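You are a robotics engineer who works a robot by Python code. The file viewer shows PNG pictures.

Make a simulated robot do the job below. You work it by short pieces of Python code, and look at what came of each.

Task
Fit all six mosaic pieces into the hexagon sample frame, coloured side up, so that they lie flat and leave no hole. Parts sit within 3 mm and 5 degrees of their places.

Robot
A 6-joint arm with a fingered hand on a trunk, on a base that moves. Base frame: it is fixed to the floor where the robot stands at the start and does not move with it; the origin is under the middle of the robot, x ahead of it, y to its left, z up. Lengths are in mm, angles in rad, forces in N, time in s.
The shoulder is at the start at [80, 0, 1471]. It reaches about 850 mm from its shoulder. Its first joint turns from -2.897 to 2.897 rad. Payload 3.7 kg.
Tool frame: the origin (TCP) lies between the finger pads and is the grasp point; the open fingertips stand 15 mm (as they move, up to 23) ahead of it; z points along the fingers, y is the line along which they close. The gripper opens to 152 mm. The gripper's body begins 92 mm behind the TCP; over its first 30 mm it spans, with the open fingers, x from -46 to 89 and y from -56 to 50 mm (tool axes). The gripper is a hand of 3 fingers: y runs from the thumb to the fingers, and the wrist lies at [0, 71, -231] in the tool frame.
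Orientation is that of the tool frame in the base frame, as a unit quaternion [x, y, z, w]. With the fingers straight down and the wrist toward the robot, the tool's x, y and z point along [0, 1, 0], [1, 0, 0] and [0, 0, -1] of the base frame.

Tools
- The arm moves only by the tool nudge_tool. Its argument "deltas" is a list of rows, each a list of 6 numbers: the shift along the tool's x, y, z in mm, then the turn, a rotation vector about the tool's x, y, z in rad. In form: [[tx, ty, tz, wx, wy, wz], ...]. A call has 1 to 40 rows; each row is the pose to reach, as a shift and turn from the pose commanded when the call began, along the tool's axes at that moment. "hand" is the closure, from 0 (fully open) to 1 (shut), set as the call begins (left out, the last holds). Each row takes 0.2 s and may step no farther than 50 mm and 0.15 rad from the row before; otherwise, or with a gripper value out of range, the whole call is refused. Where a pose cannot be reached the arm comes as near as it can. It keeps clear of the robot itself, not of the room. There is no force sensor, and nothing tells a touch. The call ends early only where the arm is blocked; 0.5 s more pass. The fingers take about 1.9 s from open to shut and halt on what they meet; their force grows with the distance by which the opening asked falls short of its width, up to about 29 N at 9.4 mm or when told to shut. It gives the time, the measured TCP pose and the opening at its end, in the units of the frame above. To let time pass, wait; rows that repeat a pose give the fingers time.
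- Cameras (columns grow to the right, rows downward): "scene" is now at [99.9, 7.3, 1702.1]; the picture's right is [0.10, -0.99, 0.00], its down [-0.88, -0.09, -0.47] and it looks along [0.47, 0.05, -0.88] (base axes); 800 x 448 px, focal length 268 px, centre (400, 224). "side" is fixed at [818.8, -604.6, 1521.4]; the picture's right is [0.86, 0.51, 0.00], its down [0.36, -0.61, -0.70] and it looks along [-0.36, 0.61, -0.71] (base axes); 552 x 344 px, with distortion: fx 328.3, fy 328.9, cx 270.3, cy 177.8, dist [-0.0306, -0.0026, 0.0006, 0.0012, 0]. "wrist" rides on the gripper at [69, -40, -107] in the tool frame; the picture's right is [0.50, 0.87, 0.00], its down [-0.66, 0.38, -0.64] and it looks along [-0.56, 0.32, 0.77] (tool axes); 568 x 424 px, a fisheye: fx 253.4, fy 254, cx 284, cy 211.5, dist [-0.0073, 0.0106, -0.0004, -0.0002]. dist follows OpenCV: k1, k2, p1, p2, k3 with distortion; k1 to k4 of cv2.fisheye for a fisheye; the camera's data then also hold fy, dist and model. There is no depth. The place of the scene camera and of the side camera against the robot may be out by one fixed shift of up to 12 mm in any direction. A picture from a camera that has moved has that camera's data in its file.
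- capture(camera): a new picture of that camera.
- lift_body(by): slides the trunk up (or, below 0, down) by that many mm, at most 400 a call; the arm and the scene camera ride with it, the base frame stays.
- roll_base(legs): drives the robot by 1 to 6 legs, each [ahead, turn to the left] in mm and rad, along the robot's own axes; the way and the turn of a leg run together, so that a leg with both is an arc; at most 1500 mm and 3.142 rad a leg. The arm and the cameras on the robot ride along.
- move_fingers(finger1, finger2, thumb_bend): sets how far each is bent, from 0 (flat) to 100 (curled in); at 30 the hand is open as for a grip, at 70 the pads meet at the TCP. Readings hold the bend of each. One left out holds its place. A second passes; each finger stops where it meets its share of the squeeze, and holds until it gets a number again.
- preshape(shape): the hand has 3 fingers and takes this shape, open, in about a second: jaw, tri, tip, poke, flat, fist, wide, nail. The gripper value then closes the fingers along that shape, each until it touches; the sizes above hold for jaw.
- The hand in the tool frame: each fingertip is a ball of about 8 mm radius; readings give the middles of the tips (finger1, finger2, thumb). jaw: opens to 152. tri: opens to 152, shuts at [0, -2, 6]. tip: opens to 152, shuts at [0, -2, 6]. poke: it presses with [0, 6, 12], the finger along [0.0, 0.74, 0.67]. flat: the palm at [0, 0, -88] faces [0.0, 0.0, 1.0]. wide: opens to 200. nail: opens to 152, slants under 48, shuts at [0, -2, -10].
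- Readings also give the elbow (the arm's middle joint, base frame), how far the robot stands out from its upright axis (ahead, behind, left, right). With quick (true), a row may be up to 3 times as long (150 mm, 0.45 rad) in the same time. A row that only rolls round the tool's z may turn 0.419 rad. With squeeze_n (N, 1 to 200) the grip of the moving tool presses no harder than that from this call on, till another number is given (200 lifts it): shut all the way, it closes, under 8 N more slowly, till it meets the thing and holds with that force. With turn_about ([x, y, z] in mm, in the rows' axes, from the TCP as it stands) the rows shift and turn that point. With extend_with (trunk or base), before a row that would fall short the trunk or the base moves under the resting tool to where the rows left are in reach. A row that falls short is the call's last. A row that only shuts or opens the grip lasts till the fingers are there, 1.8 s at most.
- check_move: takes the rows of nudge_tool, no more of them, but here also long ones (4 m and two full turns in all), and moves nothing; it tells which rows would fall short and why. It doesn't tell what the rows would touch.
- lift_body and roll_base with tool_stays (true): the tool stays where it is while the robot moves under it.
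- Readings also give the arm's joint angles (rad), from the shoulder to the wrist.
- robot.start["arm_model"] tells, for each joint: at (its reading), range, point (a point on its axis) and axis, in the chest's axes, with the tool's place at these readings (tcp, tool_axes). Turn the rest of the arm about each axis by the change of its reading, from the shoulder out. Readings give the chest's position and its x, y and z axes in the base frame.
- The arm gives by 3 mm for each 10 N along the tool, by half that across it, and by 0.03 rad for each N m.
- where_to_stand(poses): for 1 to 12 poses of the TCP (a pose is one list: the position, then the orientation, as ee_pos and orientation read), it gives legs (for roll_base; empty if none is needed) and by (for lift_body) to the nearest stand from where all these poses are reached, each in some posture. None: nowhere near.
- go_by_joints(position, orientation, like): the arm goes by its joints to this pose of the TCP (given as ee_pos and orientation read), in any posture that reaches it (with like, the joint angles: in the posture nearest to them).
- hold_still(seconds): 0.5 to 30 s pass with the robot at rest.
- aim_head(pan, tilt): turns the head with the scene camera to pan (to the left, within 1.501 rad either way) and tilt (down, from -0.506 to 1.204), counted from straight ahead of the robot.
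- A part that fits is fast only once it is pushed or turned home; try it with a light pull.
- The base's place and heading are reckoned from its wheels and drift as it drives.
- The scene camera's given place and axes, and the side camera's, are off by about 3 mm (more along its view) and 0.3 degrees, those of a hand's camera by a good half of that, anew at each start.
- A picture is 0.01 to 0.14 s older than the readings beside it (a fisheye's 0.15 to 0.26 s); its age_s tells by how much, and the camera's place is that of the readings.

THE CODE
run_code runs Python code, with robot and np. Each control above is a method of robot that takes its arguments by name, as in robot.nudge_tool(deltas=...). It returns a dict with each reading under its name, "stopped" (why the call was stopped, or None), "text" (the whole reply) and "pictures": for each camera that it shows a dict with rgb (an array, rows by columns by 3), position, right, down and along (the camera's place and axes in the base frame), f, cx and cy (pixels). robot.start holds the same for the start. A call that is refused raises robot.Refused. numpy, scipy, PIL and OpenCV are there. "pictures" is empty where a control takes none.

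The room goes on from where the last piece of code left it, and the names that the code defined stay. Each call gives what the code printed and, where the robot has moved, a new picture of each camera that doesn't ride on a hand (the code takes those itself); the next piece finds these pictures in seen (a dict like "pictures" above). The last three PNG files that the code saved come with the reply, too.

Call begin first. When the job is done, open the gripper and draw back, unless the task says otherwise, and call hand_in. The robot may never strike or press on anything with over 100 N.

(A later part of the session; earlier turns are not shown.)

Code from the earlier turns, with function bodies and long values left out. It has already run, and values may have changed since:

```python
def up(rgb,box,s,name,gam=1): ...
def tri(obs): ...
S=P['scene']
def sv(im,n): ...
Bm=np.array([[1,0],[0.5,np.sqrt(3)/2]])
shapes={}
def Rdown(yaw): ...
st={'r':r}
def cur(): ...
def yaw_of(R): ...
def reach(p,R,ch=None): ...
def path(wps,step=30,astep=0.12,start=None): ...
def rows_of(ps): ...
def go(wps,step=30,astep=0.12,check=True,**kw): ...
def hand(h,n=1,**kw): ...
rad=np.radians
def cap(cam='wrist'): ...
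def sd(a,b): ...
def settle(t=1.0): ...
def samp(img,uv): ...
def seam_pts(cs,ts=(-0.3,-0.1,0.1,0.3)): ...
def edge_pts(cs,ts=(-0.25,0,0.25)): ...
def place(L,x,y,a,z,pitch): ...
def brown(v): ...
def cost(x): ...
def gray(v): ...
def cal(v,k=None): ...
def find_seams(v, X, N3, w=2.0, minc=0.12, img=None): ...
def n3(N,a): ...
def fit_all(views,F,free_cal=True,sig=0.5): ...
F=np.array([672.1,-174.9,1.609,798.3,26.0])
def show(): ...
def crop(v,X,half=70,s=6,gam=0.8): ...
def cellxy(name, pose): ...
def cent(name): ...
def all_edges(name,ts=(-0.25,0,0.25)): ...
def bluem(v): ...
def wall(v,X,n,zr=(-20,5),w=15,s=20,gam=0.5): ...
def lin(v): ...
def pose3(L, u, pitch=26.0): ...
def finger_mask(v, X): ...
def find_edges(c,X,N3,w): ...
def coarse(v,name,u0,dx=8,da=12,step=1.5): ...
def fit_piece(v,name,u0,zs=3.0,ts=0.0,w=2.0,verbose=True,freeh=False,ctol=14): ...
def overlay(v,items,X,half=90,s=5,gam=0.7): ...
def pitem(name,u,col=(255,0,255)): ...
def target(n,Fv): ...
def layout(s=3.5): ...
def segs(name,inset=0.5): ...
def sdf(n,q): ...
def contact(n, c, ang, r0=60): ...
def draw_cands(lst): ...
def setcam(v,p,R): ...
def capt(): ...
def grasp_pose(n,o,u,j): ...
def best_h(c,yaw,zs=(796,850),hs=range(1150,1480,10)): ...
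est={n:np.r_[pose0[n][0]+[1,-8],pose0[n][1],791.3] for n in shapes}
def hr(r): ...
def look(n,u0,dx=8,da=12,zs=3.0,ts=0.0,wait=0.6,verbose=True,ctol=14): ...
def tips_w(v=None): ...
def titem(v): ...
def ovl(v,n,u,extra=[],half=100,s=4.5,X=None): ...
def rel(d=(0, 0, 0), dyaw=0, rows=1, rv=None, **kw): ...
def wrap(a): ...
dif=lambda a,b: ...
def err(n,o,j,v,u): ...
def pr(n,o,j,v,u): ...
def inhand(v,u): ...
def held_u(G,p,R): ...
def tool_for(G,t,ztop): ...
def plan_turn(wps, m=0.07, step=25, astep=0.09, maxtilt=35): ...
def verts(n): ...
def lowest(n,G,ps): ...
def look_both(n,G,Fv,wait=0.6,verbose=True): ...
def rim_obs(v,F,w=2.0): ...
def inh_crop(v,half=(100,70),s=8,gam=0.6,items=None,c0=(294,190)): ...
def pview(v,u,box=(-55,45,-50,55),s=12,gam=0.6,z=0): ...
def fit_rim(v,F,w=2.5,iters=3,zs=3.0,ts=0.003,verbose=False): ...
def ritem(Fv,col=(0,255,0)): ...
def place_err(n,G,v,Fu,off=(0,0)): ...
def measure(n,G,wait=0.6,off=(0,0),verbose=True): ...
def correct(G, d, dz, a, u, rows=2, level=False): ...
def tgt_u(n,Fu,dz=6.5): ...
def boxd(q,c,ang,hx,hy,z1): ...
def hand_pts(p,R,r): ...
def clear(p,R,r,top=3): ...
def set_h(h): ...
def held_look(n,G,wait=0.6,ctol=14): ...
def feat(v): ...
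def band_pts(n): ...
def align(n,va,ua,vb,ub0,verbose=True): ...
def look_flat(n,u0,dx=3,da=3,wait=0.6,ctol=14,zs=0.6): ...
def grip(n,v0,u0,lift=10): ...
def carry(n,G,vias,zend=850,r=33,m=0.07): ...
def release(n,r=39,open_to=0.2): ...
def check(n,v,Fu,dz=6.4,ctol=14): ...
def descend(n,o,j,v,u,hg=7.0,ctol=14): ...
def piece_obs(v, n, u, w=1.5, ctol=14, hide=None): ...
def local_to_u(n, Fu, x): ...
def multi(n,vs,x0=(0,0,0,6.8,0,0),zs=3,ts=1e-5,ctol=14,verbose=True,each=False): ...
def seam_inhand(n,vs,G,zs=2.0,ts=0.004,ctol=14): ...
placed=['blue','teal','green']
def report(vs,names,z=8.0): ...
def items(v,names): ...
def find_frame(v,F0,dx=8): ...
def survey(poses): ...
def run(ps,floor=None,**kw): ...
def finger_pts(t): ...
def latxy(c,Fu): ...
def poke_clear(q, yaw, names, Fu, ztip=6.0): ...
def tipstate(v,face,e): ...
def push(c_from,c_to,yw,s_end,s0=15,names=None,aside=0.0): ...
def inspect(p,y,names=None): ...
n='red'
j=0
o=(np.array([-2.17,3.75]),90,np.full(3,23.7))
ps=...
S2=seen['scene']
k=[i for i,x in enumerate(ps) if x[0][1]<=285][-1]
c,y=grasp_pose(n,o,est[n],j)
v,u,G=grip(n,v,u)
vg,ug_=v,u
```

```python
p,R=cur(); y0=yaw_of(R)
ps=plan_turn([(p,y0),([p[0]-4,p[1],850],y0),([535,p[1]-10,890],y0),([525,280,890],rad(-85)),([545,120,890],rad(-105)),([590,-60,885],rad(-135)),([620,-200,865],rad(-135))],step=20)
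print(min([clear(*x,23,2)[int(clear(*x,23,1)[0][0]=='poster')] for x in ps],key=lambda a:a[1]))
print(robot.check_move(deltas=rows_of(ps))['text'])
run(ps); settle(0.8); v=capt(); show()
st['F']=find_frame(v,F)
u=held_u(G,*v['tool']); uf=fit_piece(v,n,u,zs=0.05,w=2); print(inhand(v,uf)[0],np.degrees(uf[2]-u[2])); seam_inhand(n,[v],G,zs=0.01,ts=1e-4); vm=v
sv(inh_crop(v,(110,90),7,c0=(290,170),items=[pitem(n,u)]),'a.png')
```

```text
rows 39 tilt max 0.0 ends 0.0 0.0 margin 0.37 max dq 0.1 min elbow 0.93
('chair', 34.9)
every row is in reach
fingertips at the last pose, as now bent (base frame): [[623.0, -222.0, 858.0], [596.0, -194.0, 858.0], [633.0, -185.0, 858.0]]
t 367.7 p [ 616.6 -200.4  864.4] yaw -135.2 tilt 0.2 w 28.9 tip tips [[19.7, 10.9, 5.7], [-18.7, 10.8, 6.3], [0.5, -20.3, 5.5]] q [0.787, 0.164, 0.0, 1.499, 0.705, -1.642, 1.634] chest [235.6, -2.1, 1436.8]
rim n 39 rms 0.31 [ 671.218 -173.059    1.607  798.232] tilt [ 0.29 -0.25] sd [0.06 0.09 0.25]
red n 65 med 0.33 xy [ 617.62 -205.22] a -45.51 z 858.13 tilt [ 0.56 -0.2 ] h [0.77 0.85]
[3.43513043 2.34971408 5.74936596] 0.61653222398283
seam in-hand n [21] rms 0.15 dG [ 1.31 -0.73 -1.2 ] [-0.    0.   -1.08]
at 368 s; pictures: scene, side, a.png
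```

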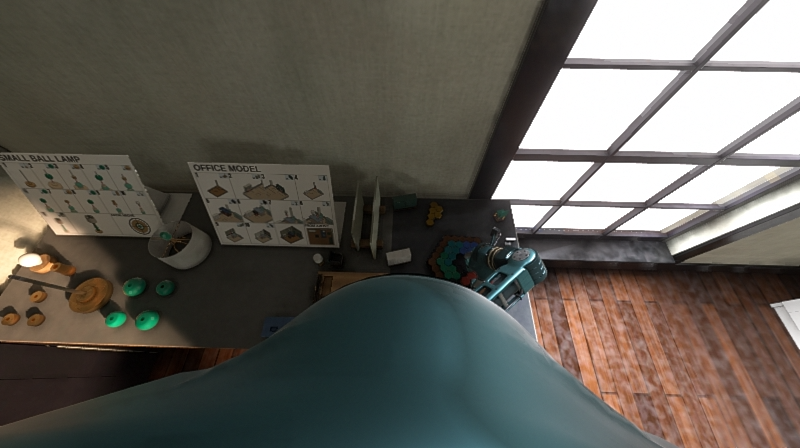

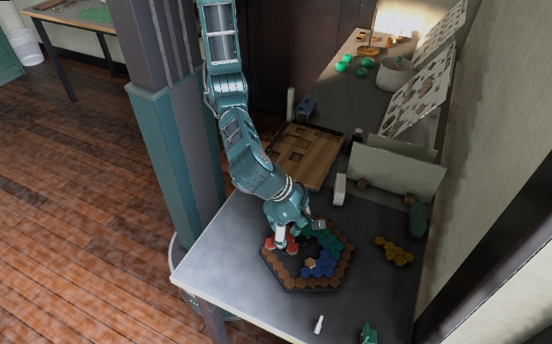

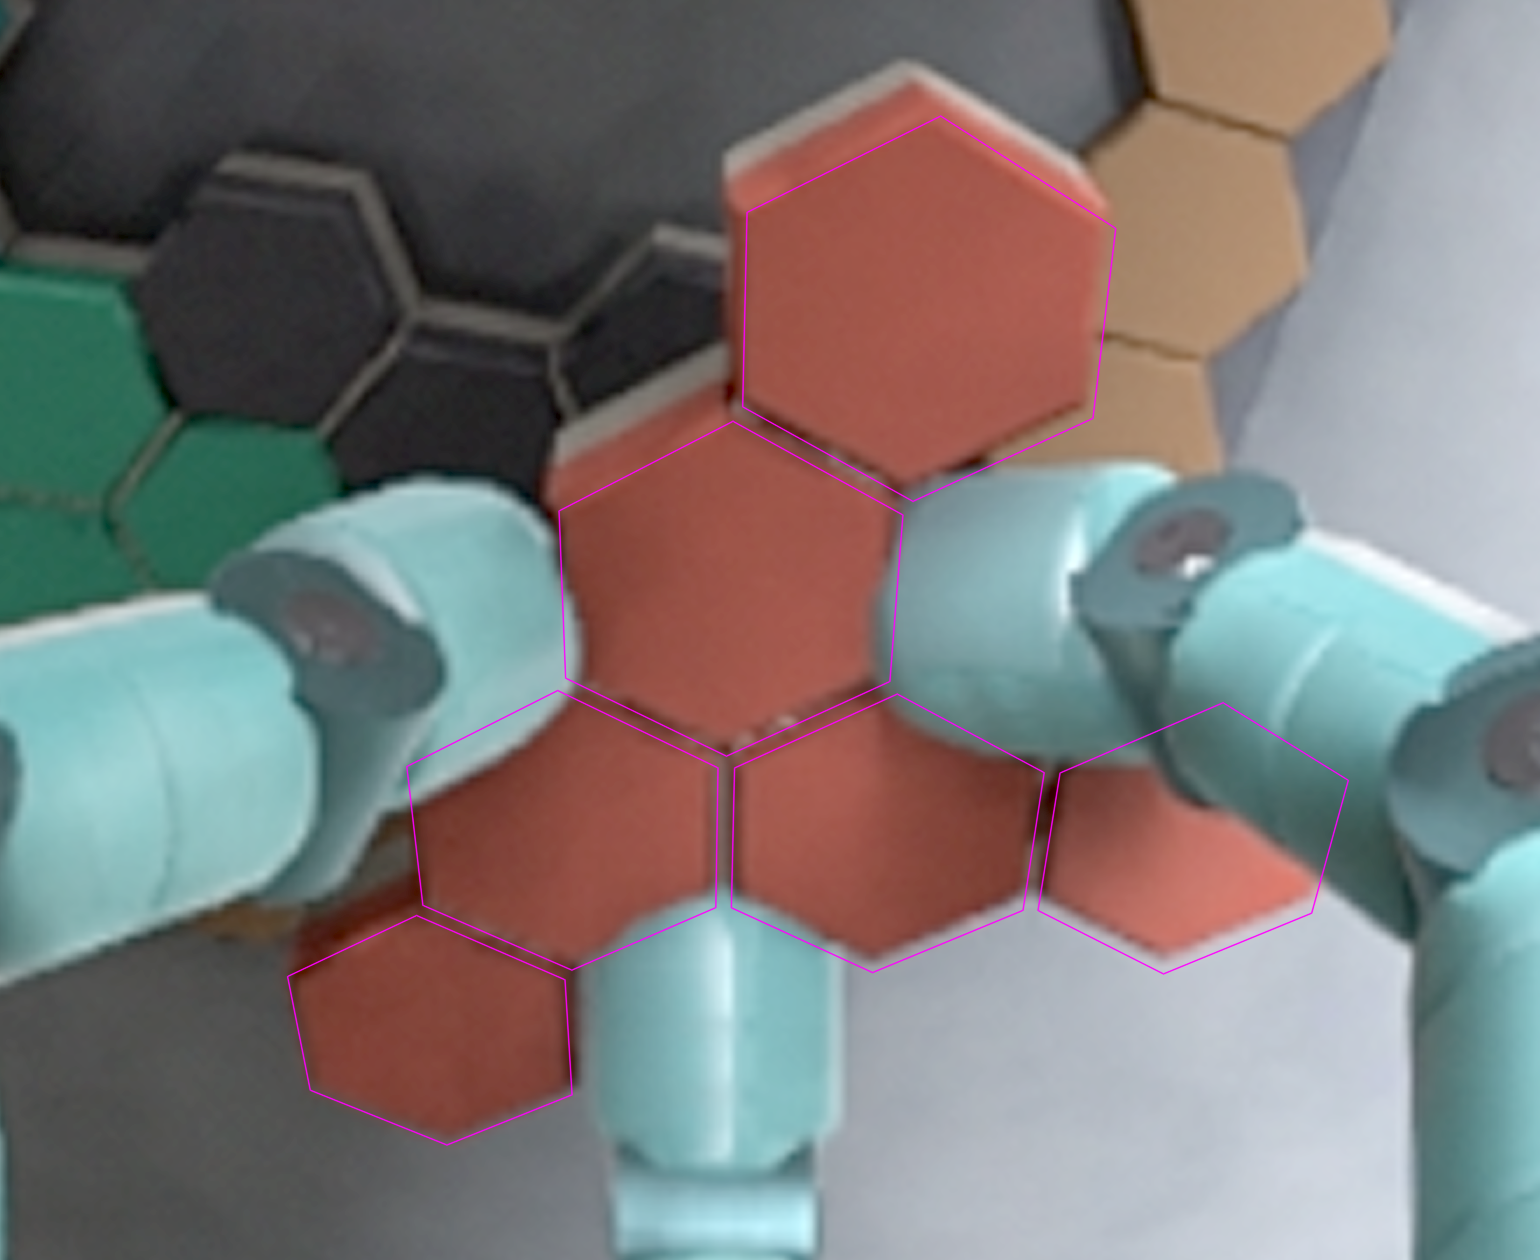

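```python
hv=[vm]
p,R=cur(); y0=yaw_of(R)
pt,Rt=tool_for(G,target(n,st['F']),830); yt=yaw_of(Rt); print(pt,np.degrees(yt),best_h(pt,yt,(815,850)))
ps=plan_turn([(p,y0),([670,-235,865],rad(-90)),([690,-245,865],rad(-45)),([690,-245,865],rad(0)),([pt[0],pt[1],850],yt)])
print(lowest(n,G,ps).min())
cuts=[0,9,18,27,len(ps)]
for a_,b_ in zip(cuts[:-1],cuts[1:]):
    run(ps[a_:b_]); settle(0.7); hv.append(capt())
show()
sv(np.vstack([np.hstack([inh_crop(x,(100,85),3,c0=(290,170)) for x in (hv+[vg])[i:i+3]]) for i in (0,3)]),'a.png')
for x in hv: seam_inhand(n,[x],G,zs=0.01,ts=1e-4)
```

```text
[ 642.97377411 -226.08729279  836.81394253] 63.02672787444345 (1330, 1470, np.float64(0.53))
rows 40 tilt max 4.0 ends 0.0 0.0 margin 0.11 max dq 0.2 min elbow 0.25
832.8818012201656
t 380.6 p [ 643.5 -227.2  851.1] yaw 62.9 tilt 0.0 w 29.2 tip tips [[19.5, 10.0, 5.8], [-18.7, 10.8, 6.3], [0.5, -20.3, 5.5]] q [0.422, 0.293, 0.0, 1.265, -0.698, -1.593, -1.525] chest [236.0, -1.5, 1435.6]
seam in-hand n [21] rms 0.15 dG [ 1.31 -0.73 -1.2 ] [-0.    0.   -1.08]
seam in-hand n [22] rms 0.43 dG [ 1.15 -0.25 -1.2 ] [-0.    0.   -0.49]
seam in-hand n [20] rms 0.23 dG [ 0.98 -0.25 -1.2 ] [ 0.    0.   -0.58]
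seam in-hand n [24] rms 0.33 dG [ 0.64 -0.62 -1.2 ] [-0.    0.   -0.55]
seam in-hand n [23] rms 0.32 dG [ 0.39 -0.84 -1.2 ] [-0.   0.  -0.4]
at 381 s; pictures: scene, side, a.png
```

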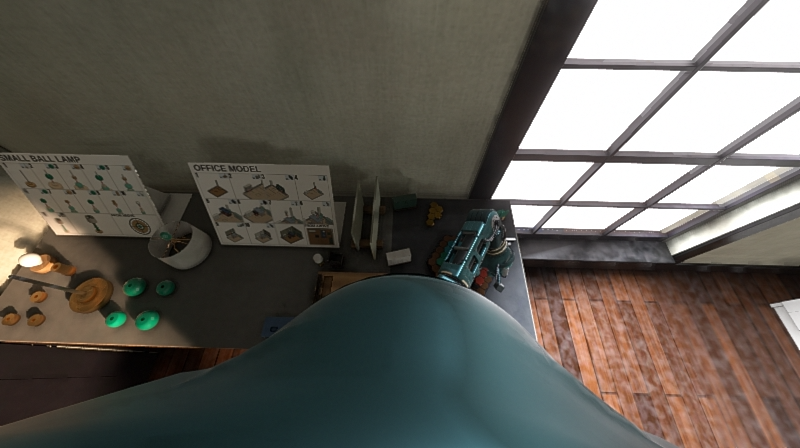

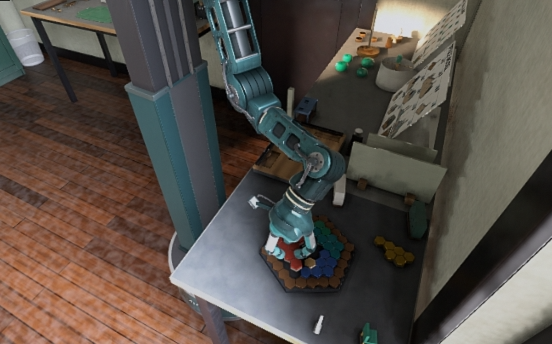

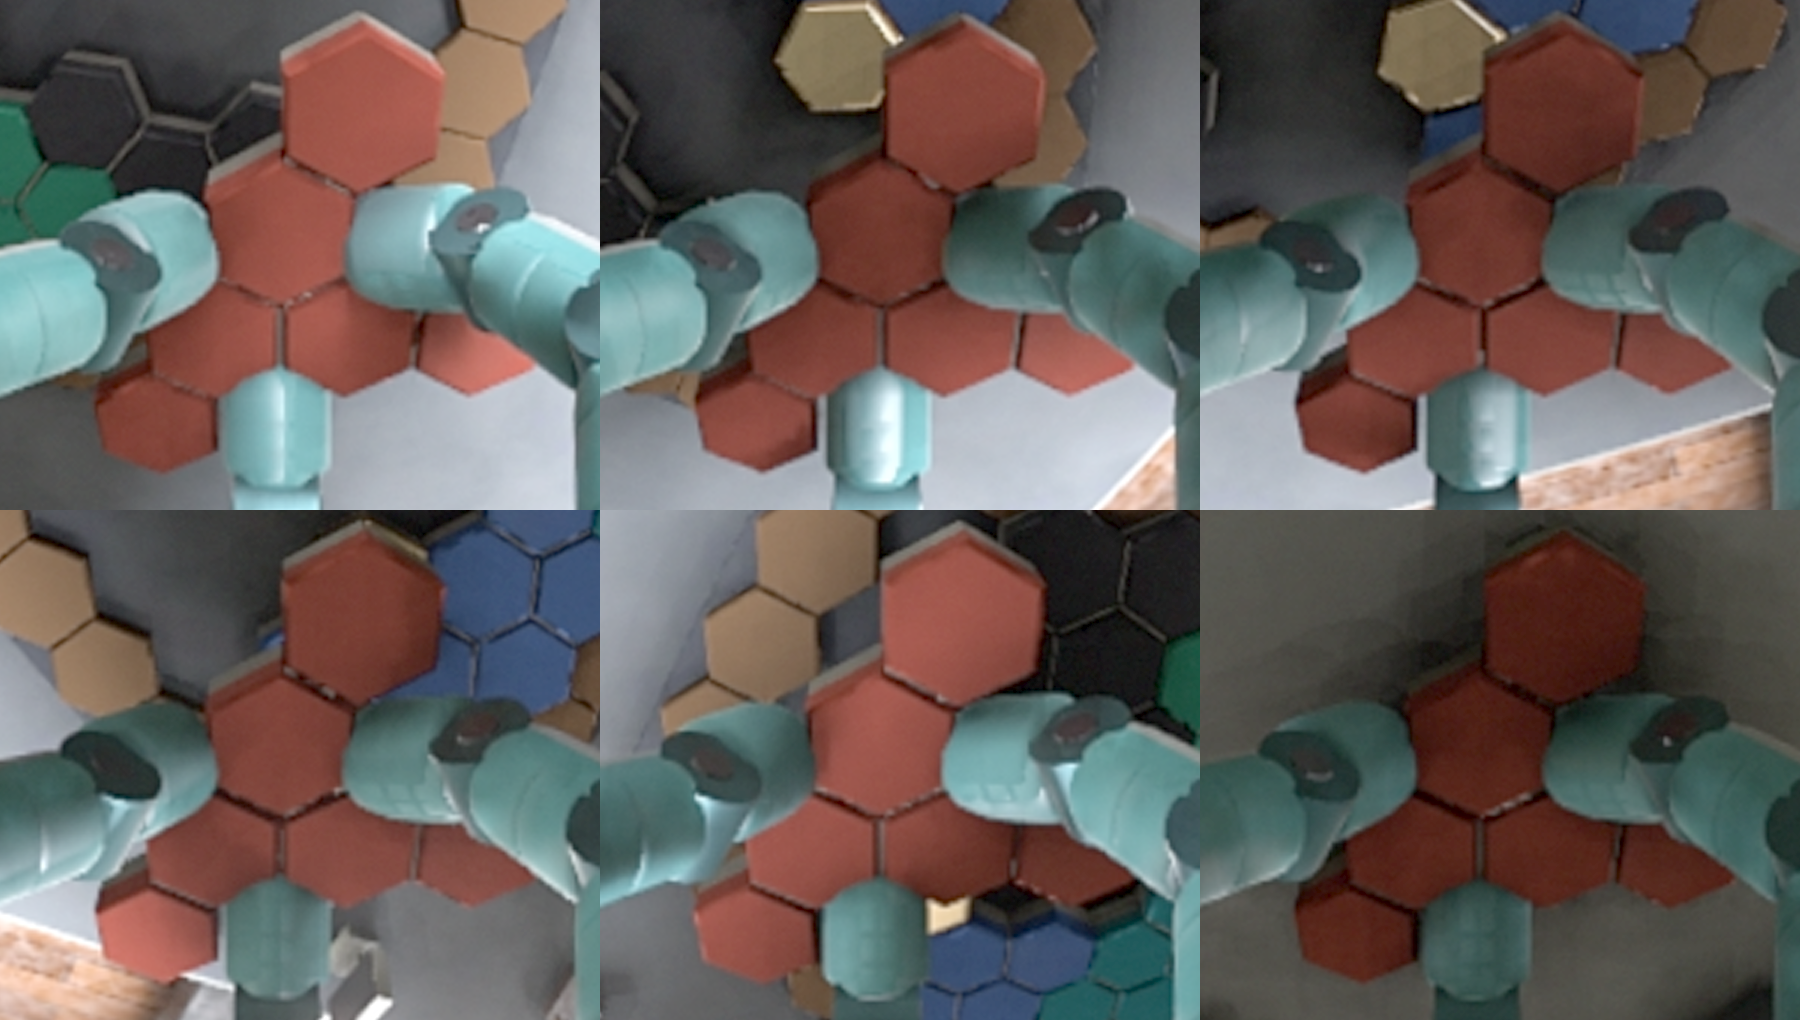

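```python
Gs=seam_inhand(n,hv,G,zs=0.5,ts=0.002); G_edge=G; G=Gs; print(G[0])
set_h(1415)
off=np.array([0.1,0.1])
v,d,h,a,u=measure(n,G,off=off)
correct(G,d,15-h,a,u,rows=4,level=True); v,d,h,a,u=measure(n,G,off=off)
correct(G,d*0.7,12.3-h,a*0.7,u,rows=3); v,d,h,a,u=measure(n,G,off=off); show()
def bitem(n,u,T=13,col=(0,255,255)):
    uu=np.array(u,float).copy(); uu[3]-=T; return (shapes[n]@Bm-cent(n),uu,col,1-1.1/26)
sv(inh_crop(v,(115,95),7,items=[pitem(n,u),ritem(st['F'])],c0=(290,170)),'a.png')
sv(inh_crop(v,(115,95),7,items=[bitem(n,u)],c0=(290,170)),'b.png')
```

```text
seam in-hand n [22, 23, 20, 25, 22] rms 0.56 dG [ 0.42 -0.19 -0.35] [-0.02  0.07 -0.95]
[2.36064392 3.59142276 6.49239072]
rim n 44 rms 0.16 [ 671.048 -175.932    1.61   798.288] tilt [0.08 0.13] sd [0.14 0.14 0.27]
err xy [-0.12 -0.98] yaw -0.64 bottom over rim 36.58 tilt [-0.36  0.1 ] | in-hand fit [-0.43 -0.47  0.09] [ 0.01 -0.48 -0.26]
rim n 48 rms 0.2 [ 670.736 -175.024    1.609  797.925] tilt [-0.04  0.19] sd [0.14 0.14 0.22]
err xy [-0.29 -0.67] yaw -0.36 bottom over rim 15.21 tilt [0.13 0.12] | in-hand fit [-0.45 -0.48  0.01] [-0.48 -0.33 -0.29]
rim n 48 rms 0.16 [ 670.782 -174.571    1.61   798.046] tilt [0.03 0.13] sd [0.13 0.14 0.2 ]
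err xy [ 0.27 -0.46] yaw -0.29 bottom over rim 12.32 tilt [0.15 0.13] | in-hand fit [-0.49 -0.48 -0.23] [-1.44 -0.97 -0.14]
t 385.9 p [ 642.2 -226.6  826.6] yaw 62.6 tilt 0.5 w 29.0 tip tips [[20.4, 11.5, 5.2], [-18.7, 10.8, 6.3], [0.1, -21.2, 6.1]] q [0.429, 0.302, 0.0, 1.239, -0.691, -1.583, -1.517] chest [236.1, -1.0, 1415.1]
at 386 s; pictures: scene, side, a.png, b.png
```

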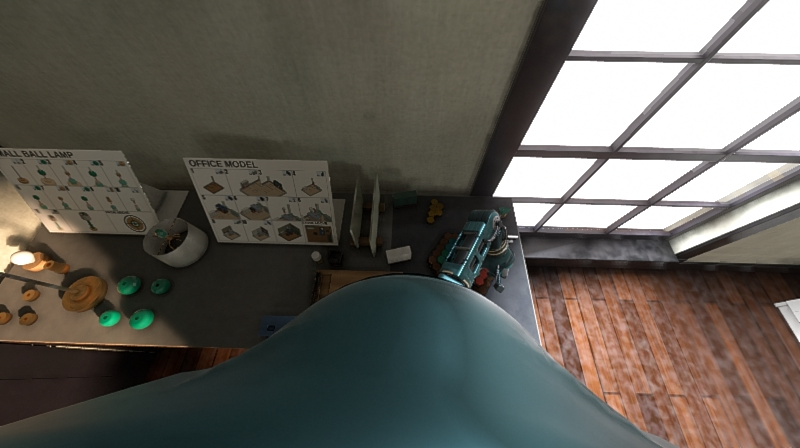

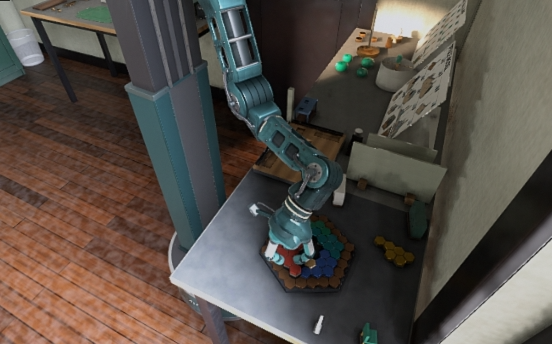

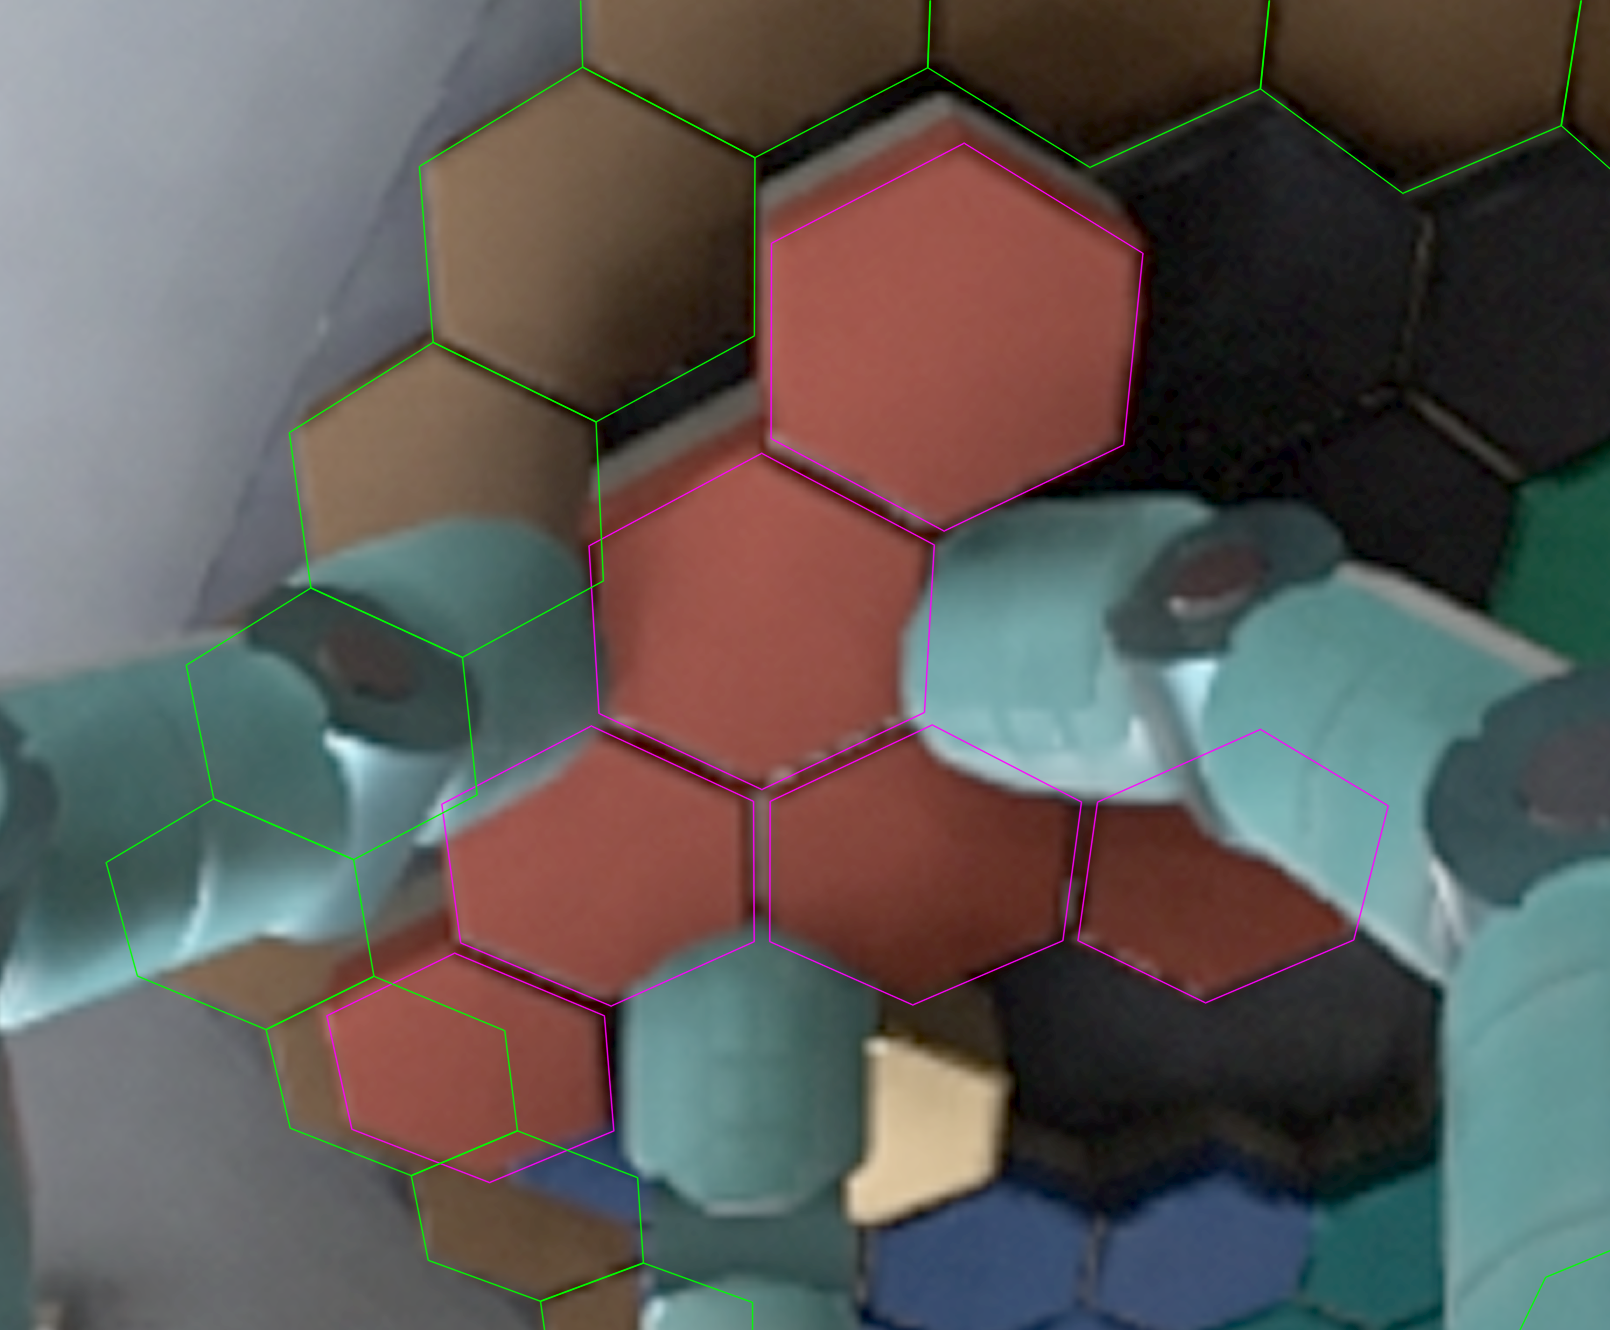

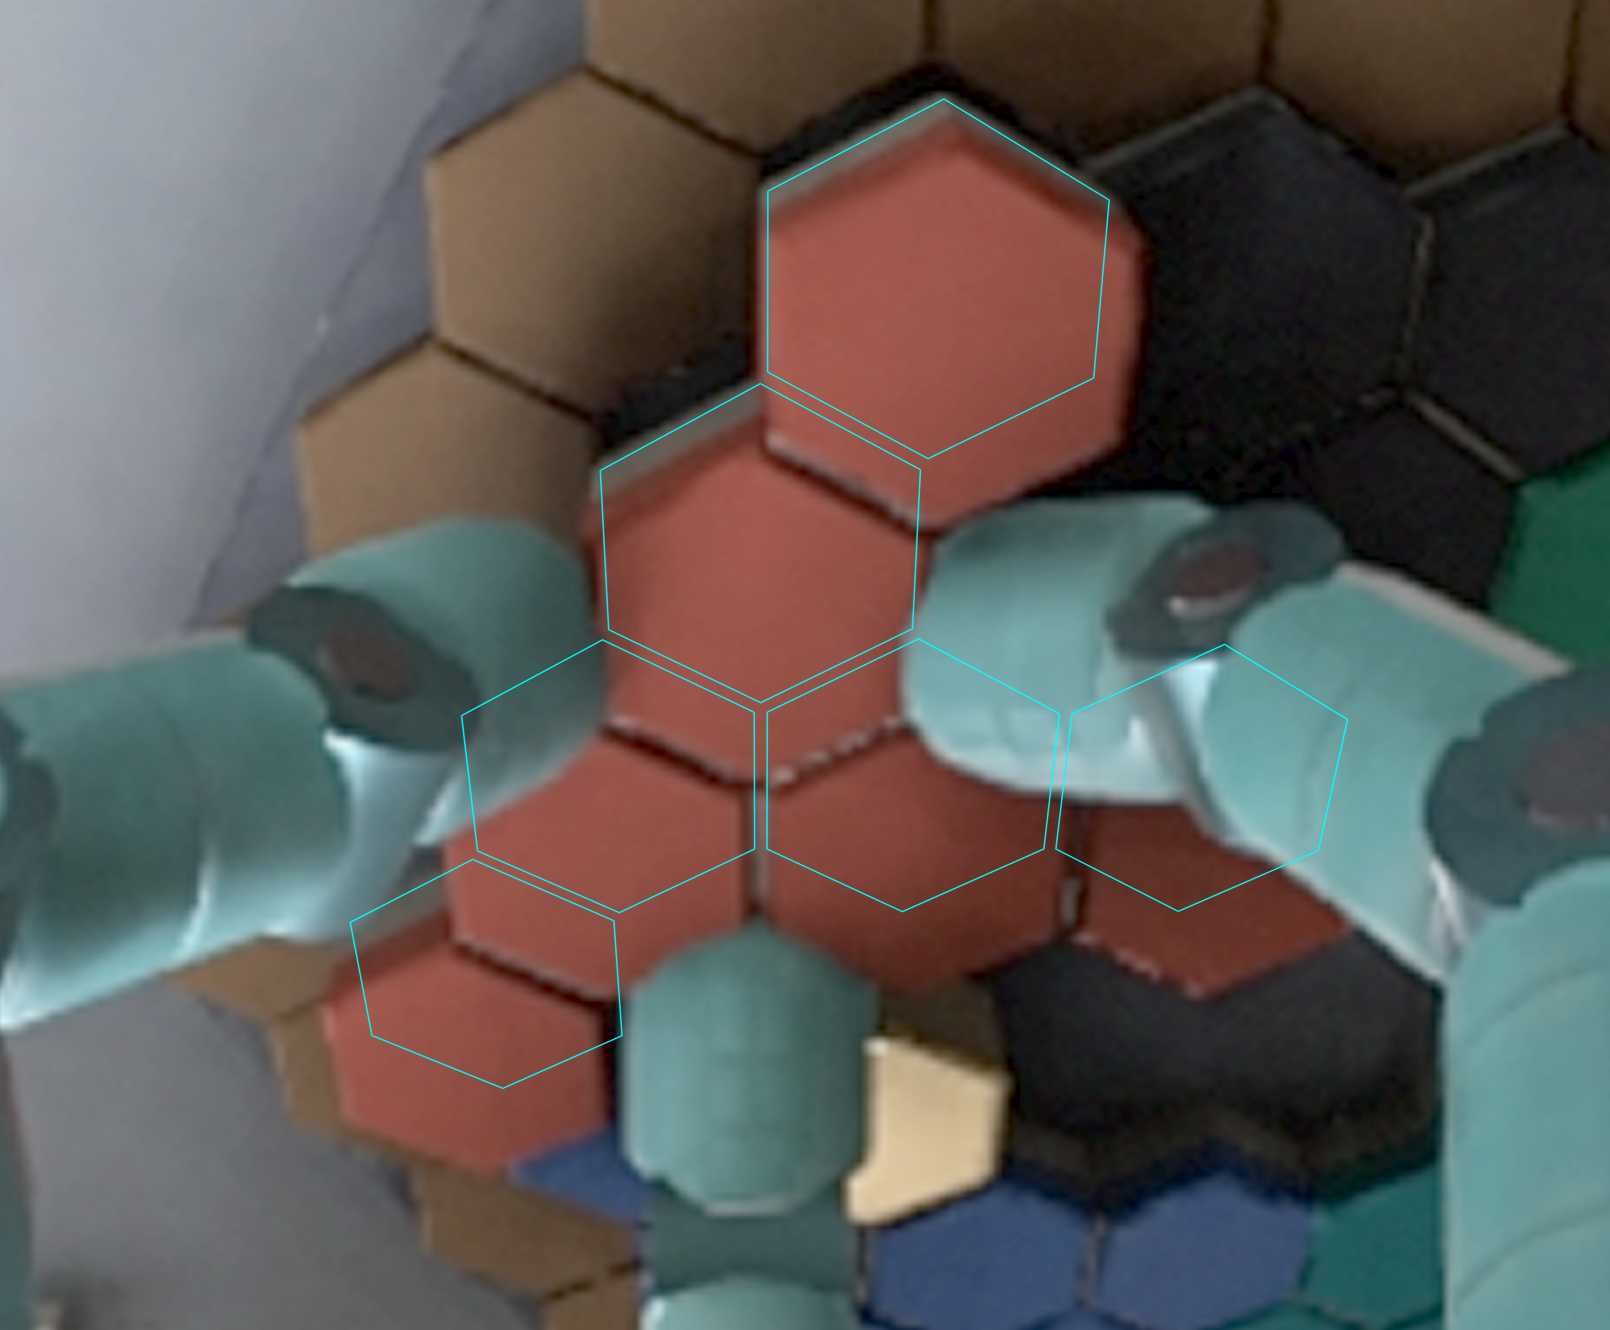

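```python
G=(G[0]+[-0.2,-0.3,0],G[1])
d,h,a,u=place_err(n,G,v,st['F'],off)
correct(G,d*0.6,9.0-h,0,u,rows=4); v,d,h,a,u=measure(n,G,off=off); show()
sv(inh_crop(v,(115,95),7,items=[bitem(n,u)],c0=(290,170)),'a.png')
```

```text
rim n 47 rms 0.21 [ 671.006 -175.301    1.611  797.425] tilt [0.08 0.21] sd [0.15 0.18 0.23]
err xy [0.   0.08] yaw -0.26 bottom over rim 8.64 tilt [0.15 0.13] | in-hand fit [-0.32 -0.31 -0.14] [-1.75 -0.9  -0.04]
t 387.8 p [ 643.4 -228.3  822.5] yaw 62.6 tilt 0.5 w 28.9 tip tips [[18.6, 12.0, 5.5], [-18.7, 10.8, 6.3], [-0.5, -21.1, 5.2]] q [0.429, 0.304, 0.0, 1.222, -0.691, -1.571, -1.506] chest [236.1, -1.0, 1415.1]
at 388 s; pictures: scene, side, a.png
```

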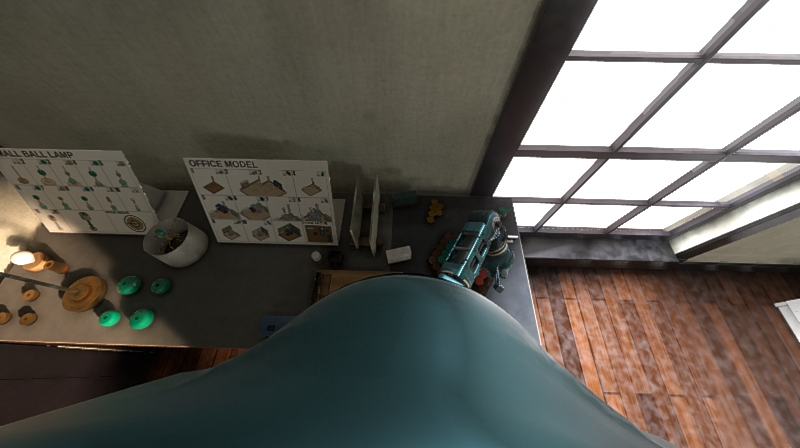

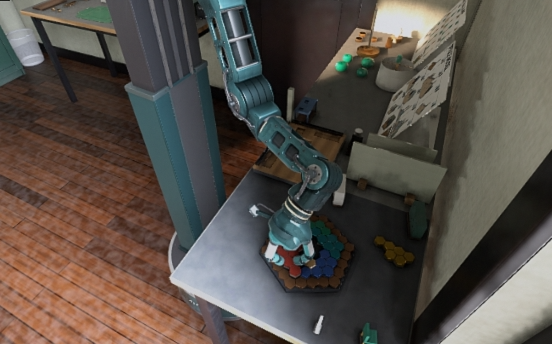

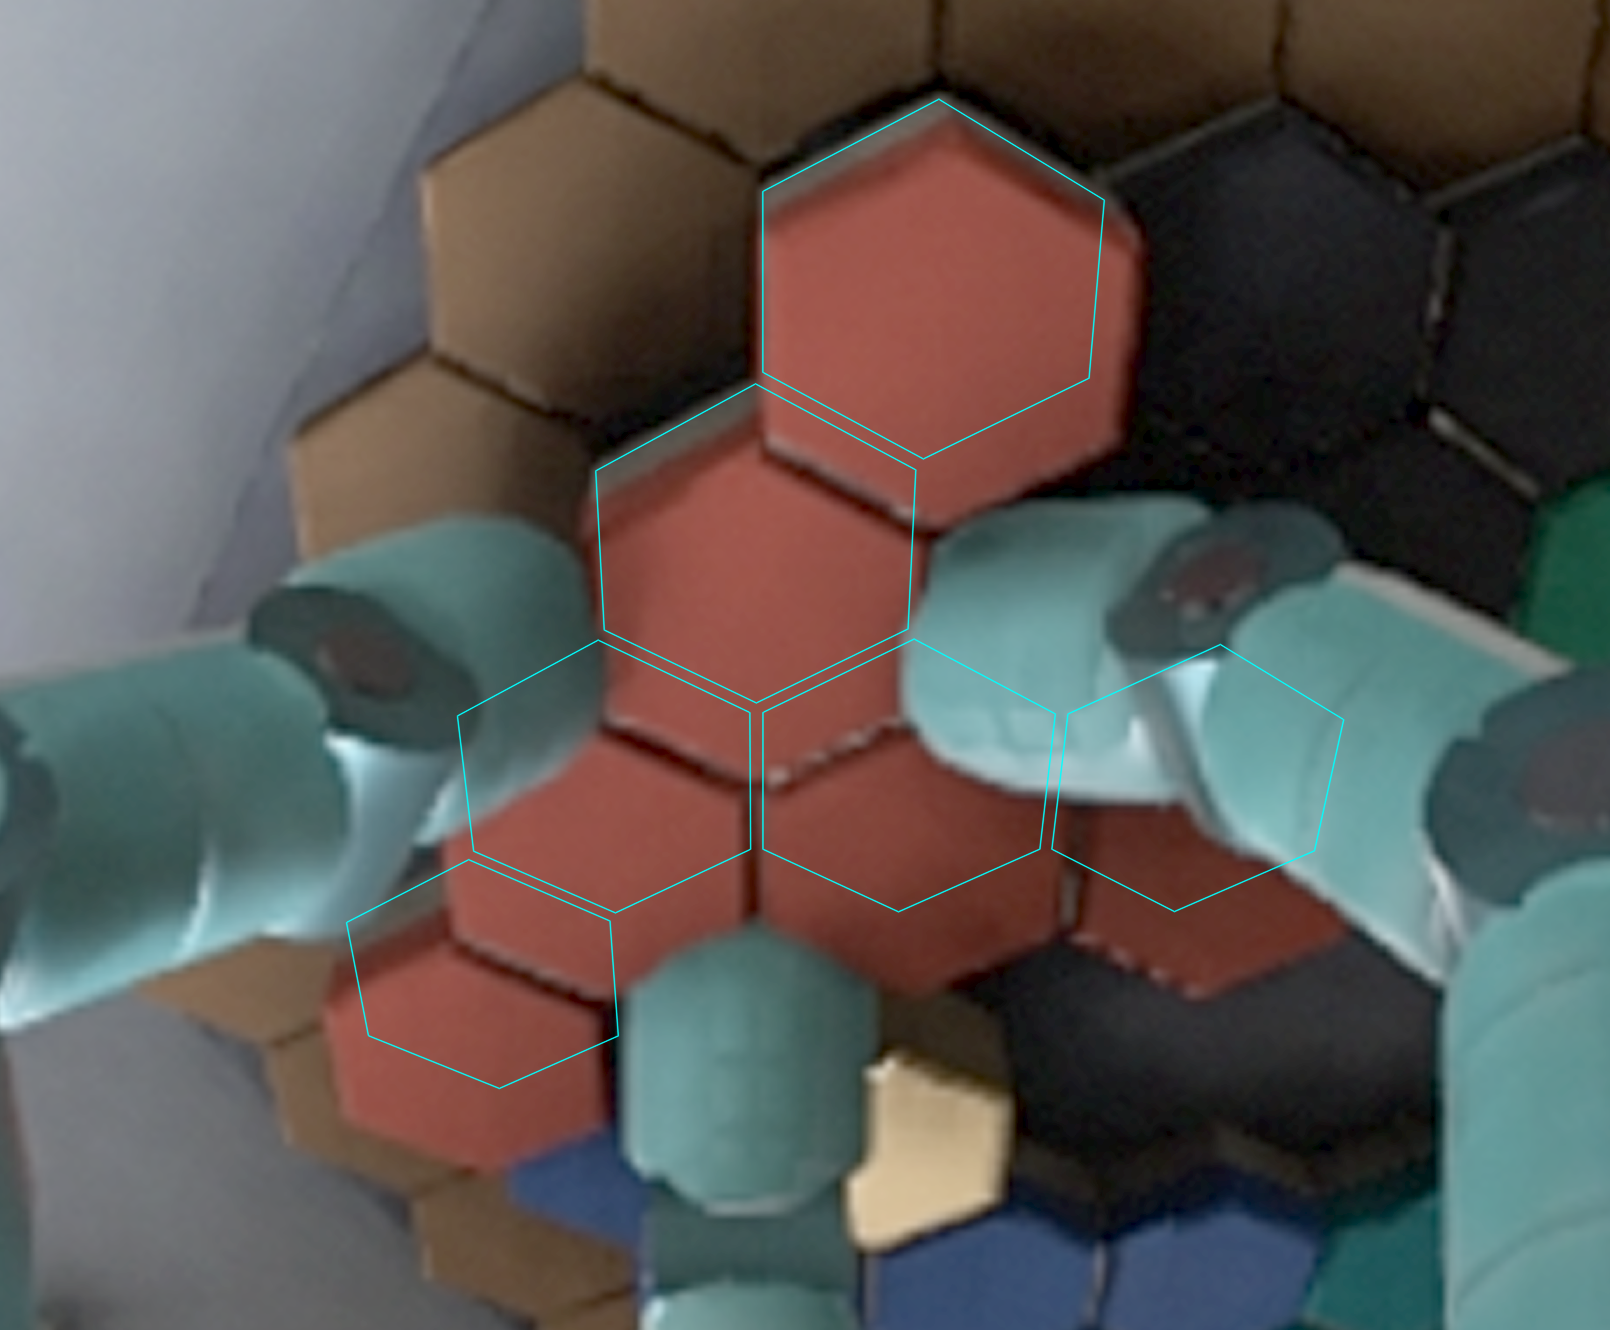

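```python
va,v,Fu=release(n,r=28.5,open_to=0.0)
placed.append('red'); report([v],['red','black'])
sv(overlay(v,items(v,['red','black']),[F[0]-15,F[1]-30,800],150,5),'a.png'); sv(inh_crop(va,(115,95),5,c0=(290,170)),'b.png')
```

```text
rim n 56 rms 0.21 [ 671.089 -174.165    1.609  798.57 ] tilt [0.19 0.15] sd [0.14 0.09 0.19]
red n [25] rms 0.10 off [-0.03  0.36] yaw 0.19 top over rim 8.00 tilt [0. 0.]
     free: red n [25] rms 0.10 off [0.17 0.37] yaw 0.22 top over rim 7.63 tilt [ 0.3 -0.4]
black n [35] rms 0.24 off [-0.12 -0.17] yaw -0.20 top over rim 8.00 tilt [0. 0.]
     free: black n [35] rms 0.23 off [-0.21 -0.25] yaw 0.01 top over rim 8.23 tilt [-0.  1.]
at 393 s; pictures: scene, side, a.png, b.png
```

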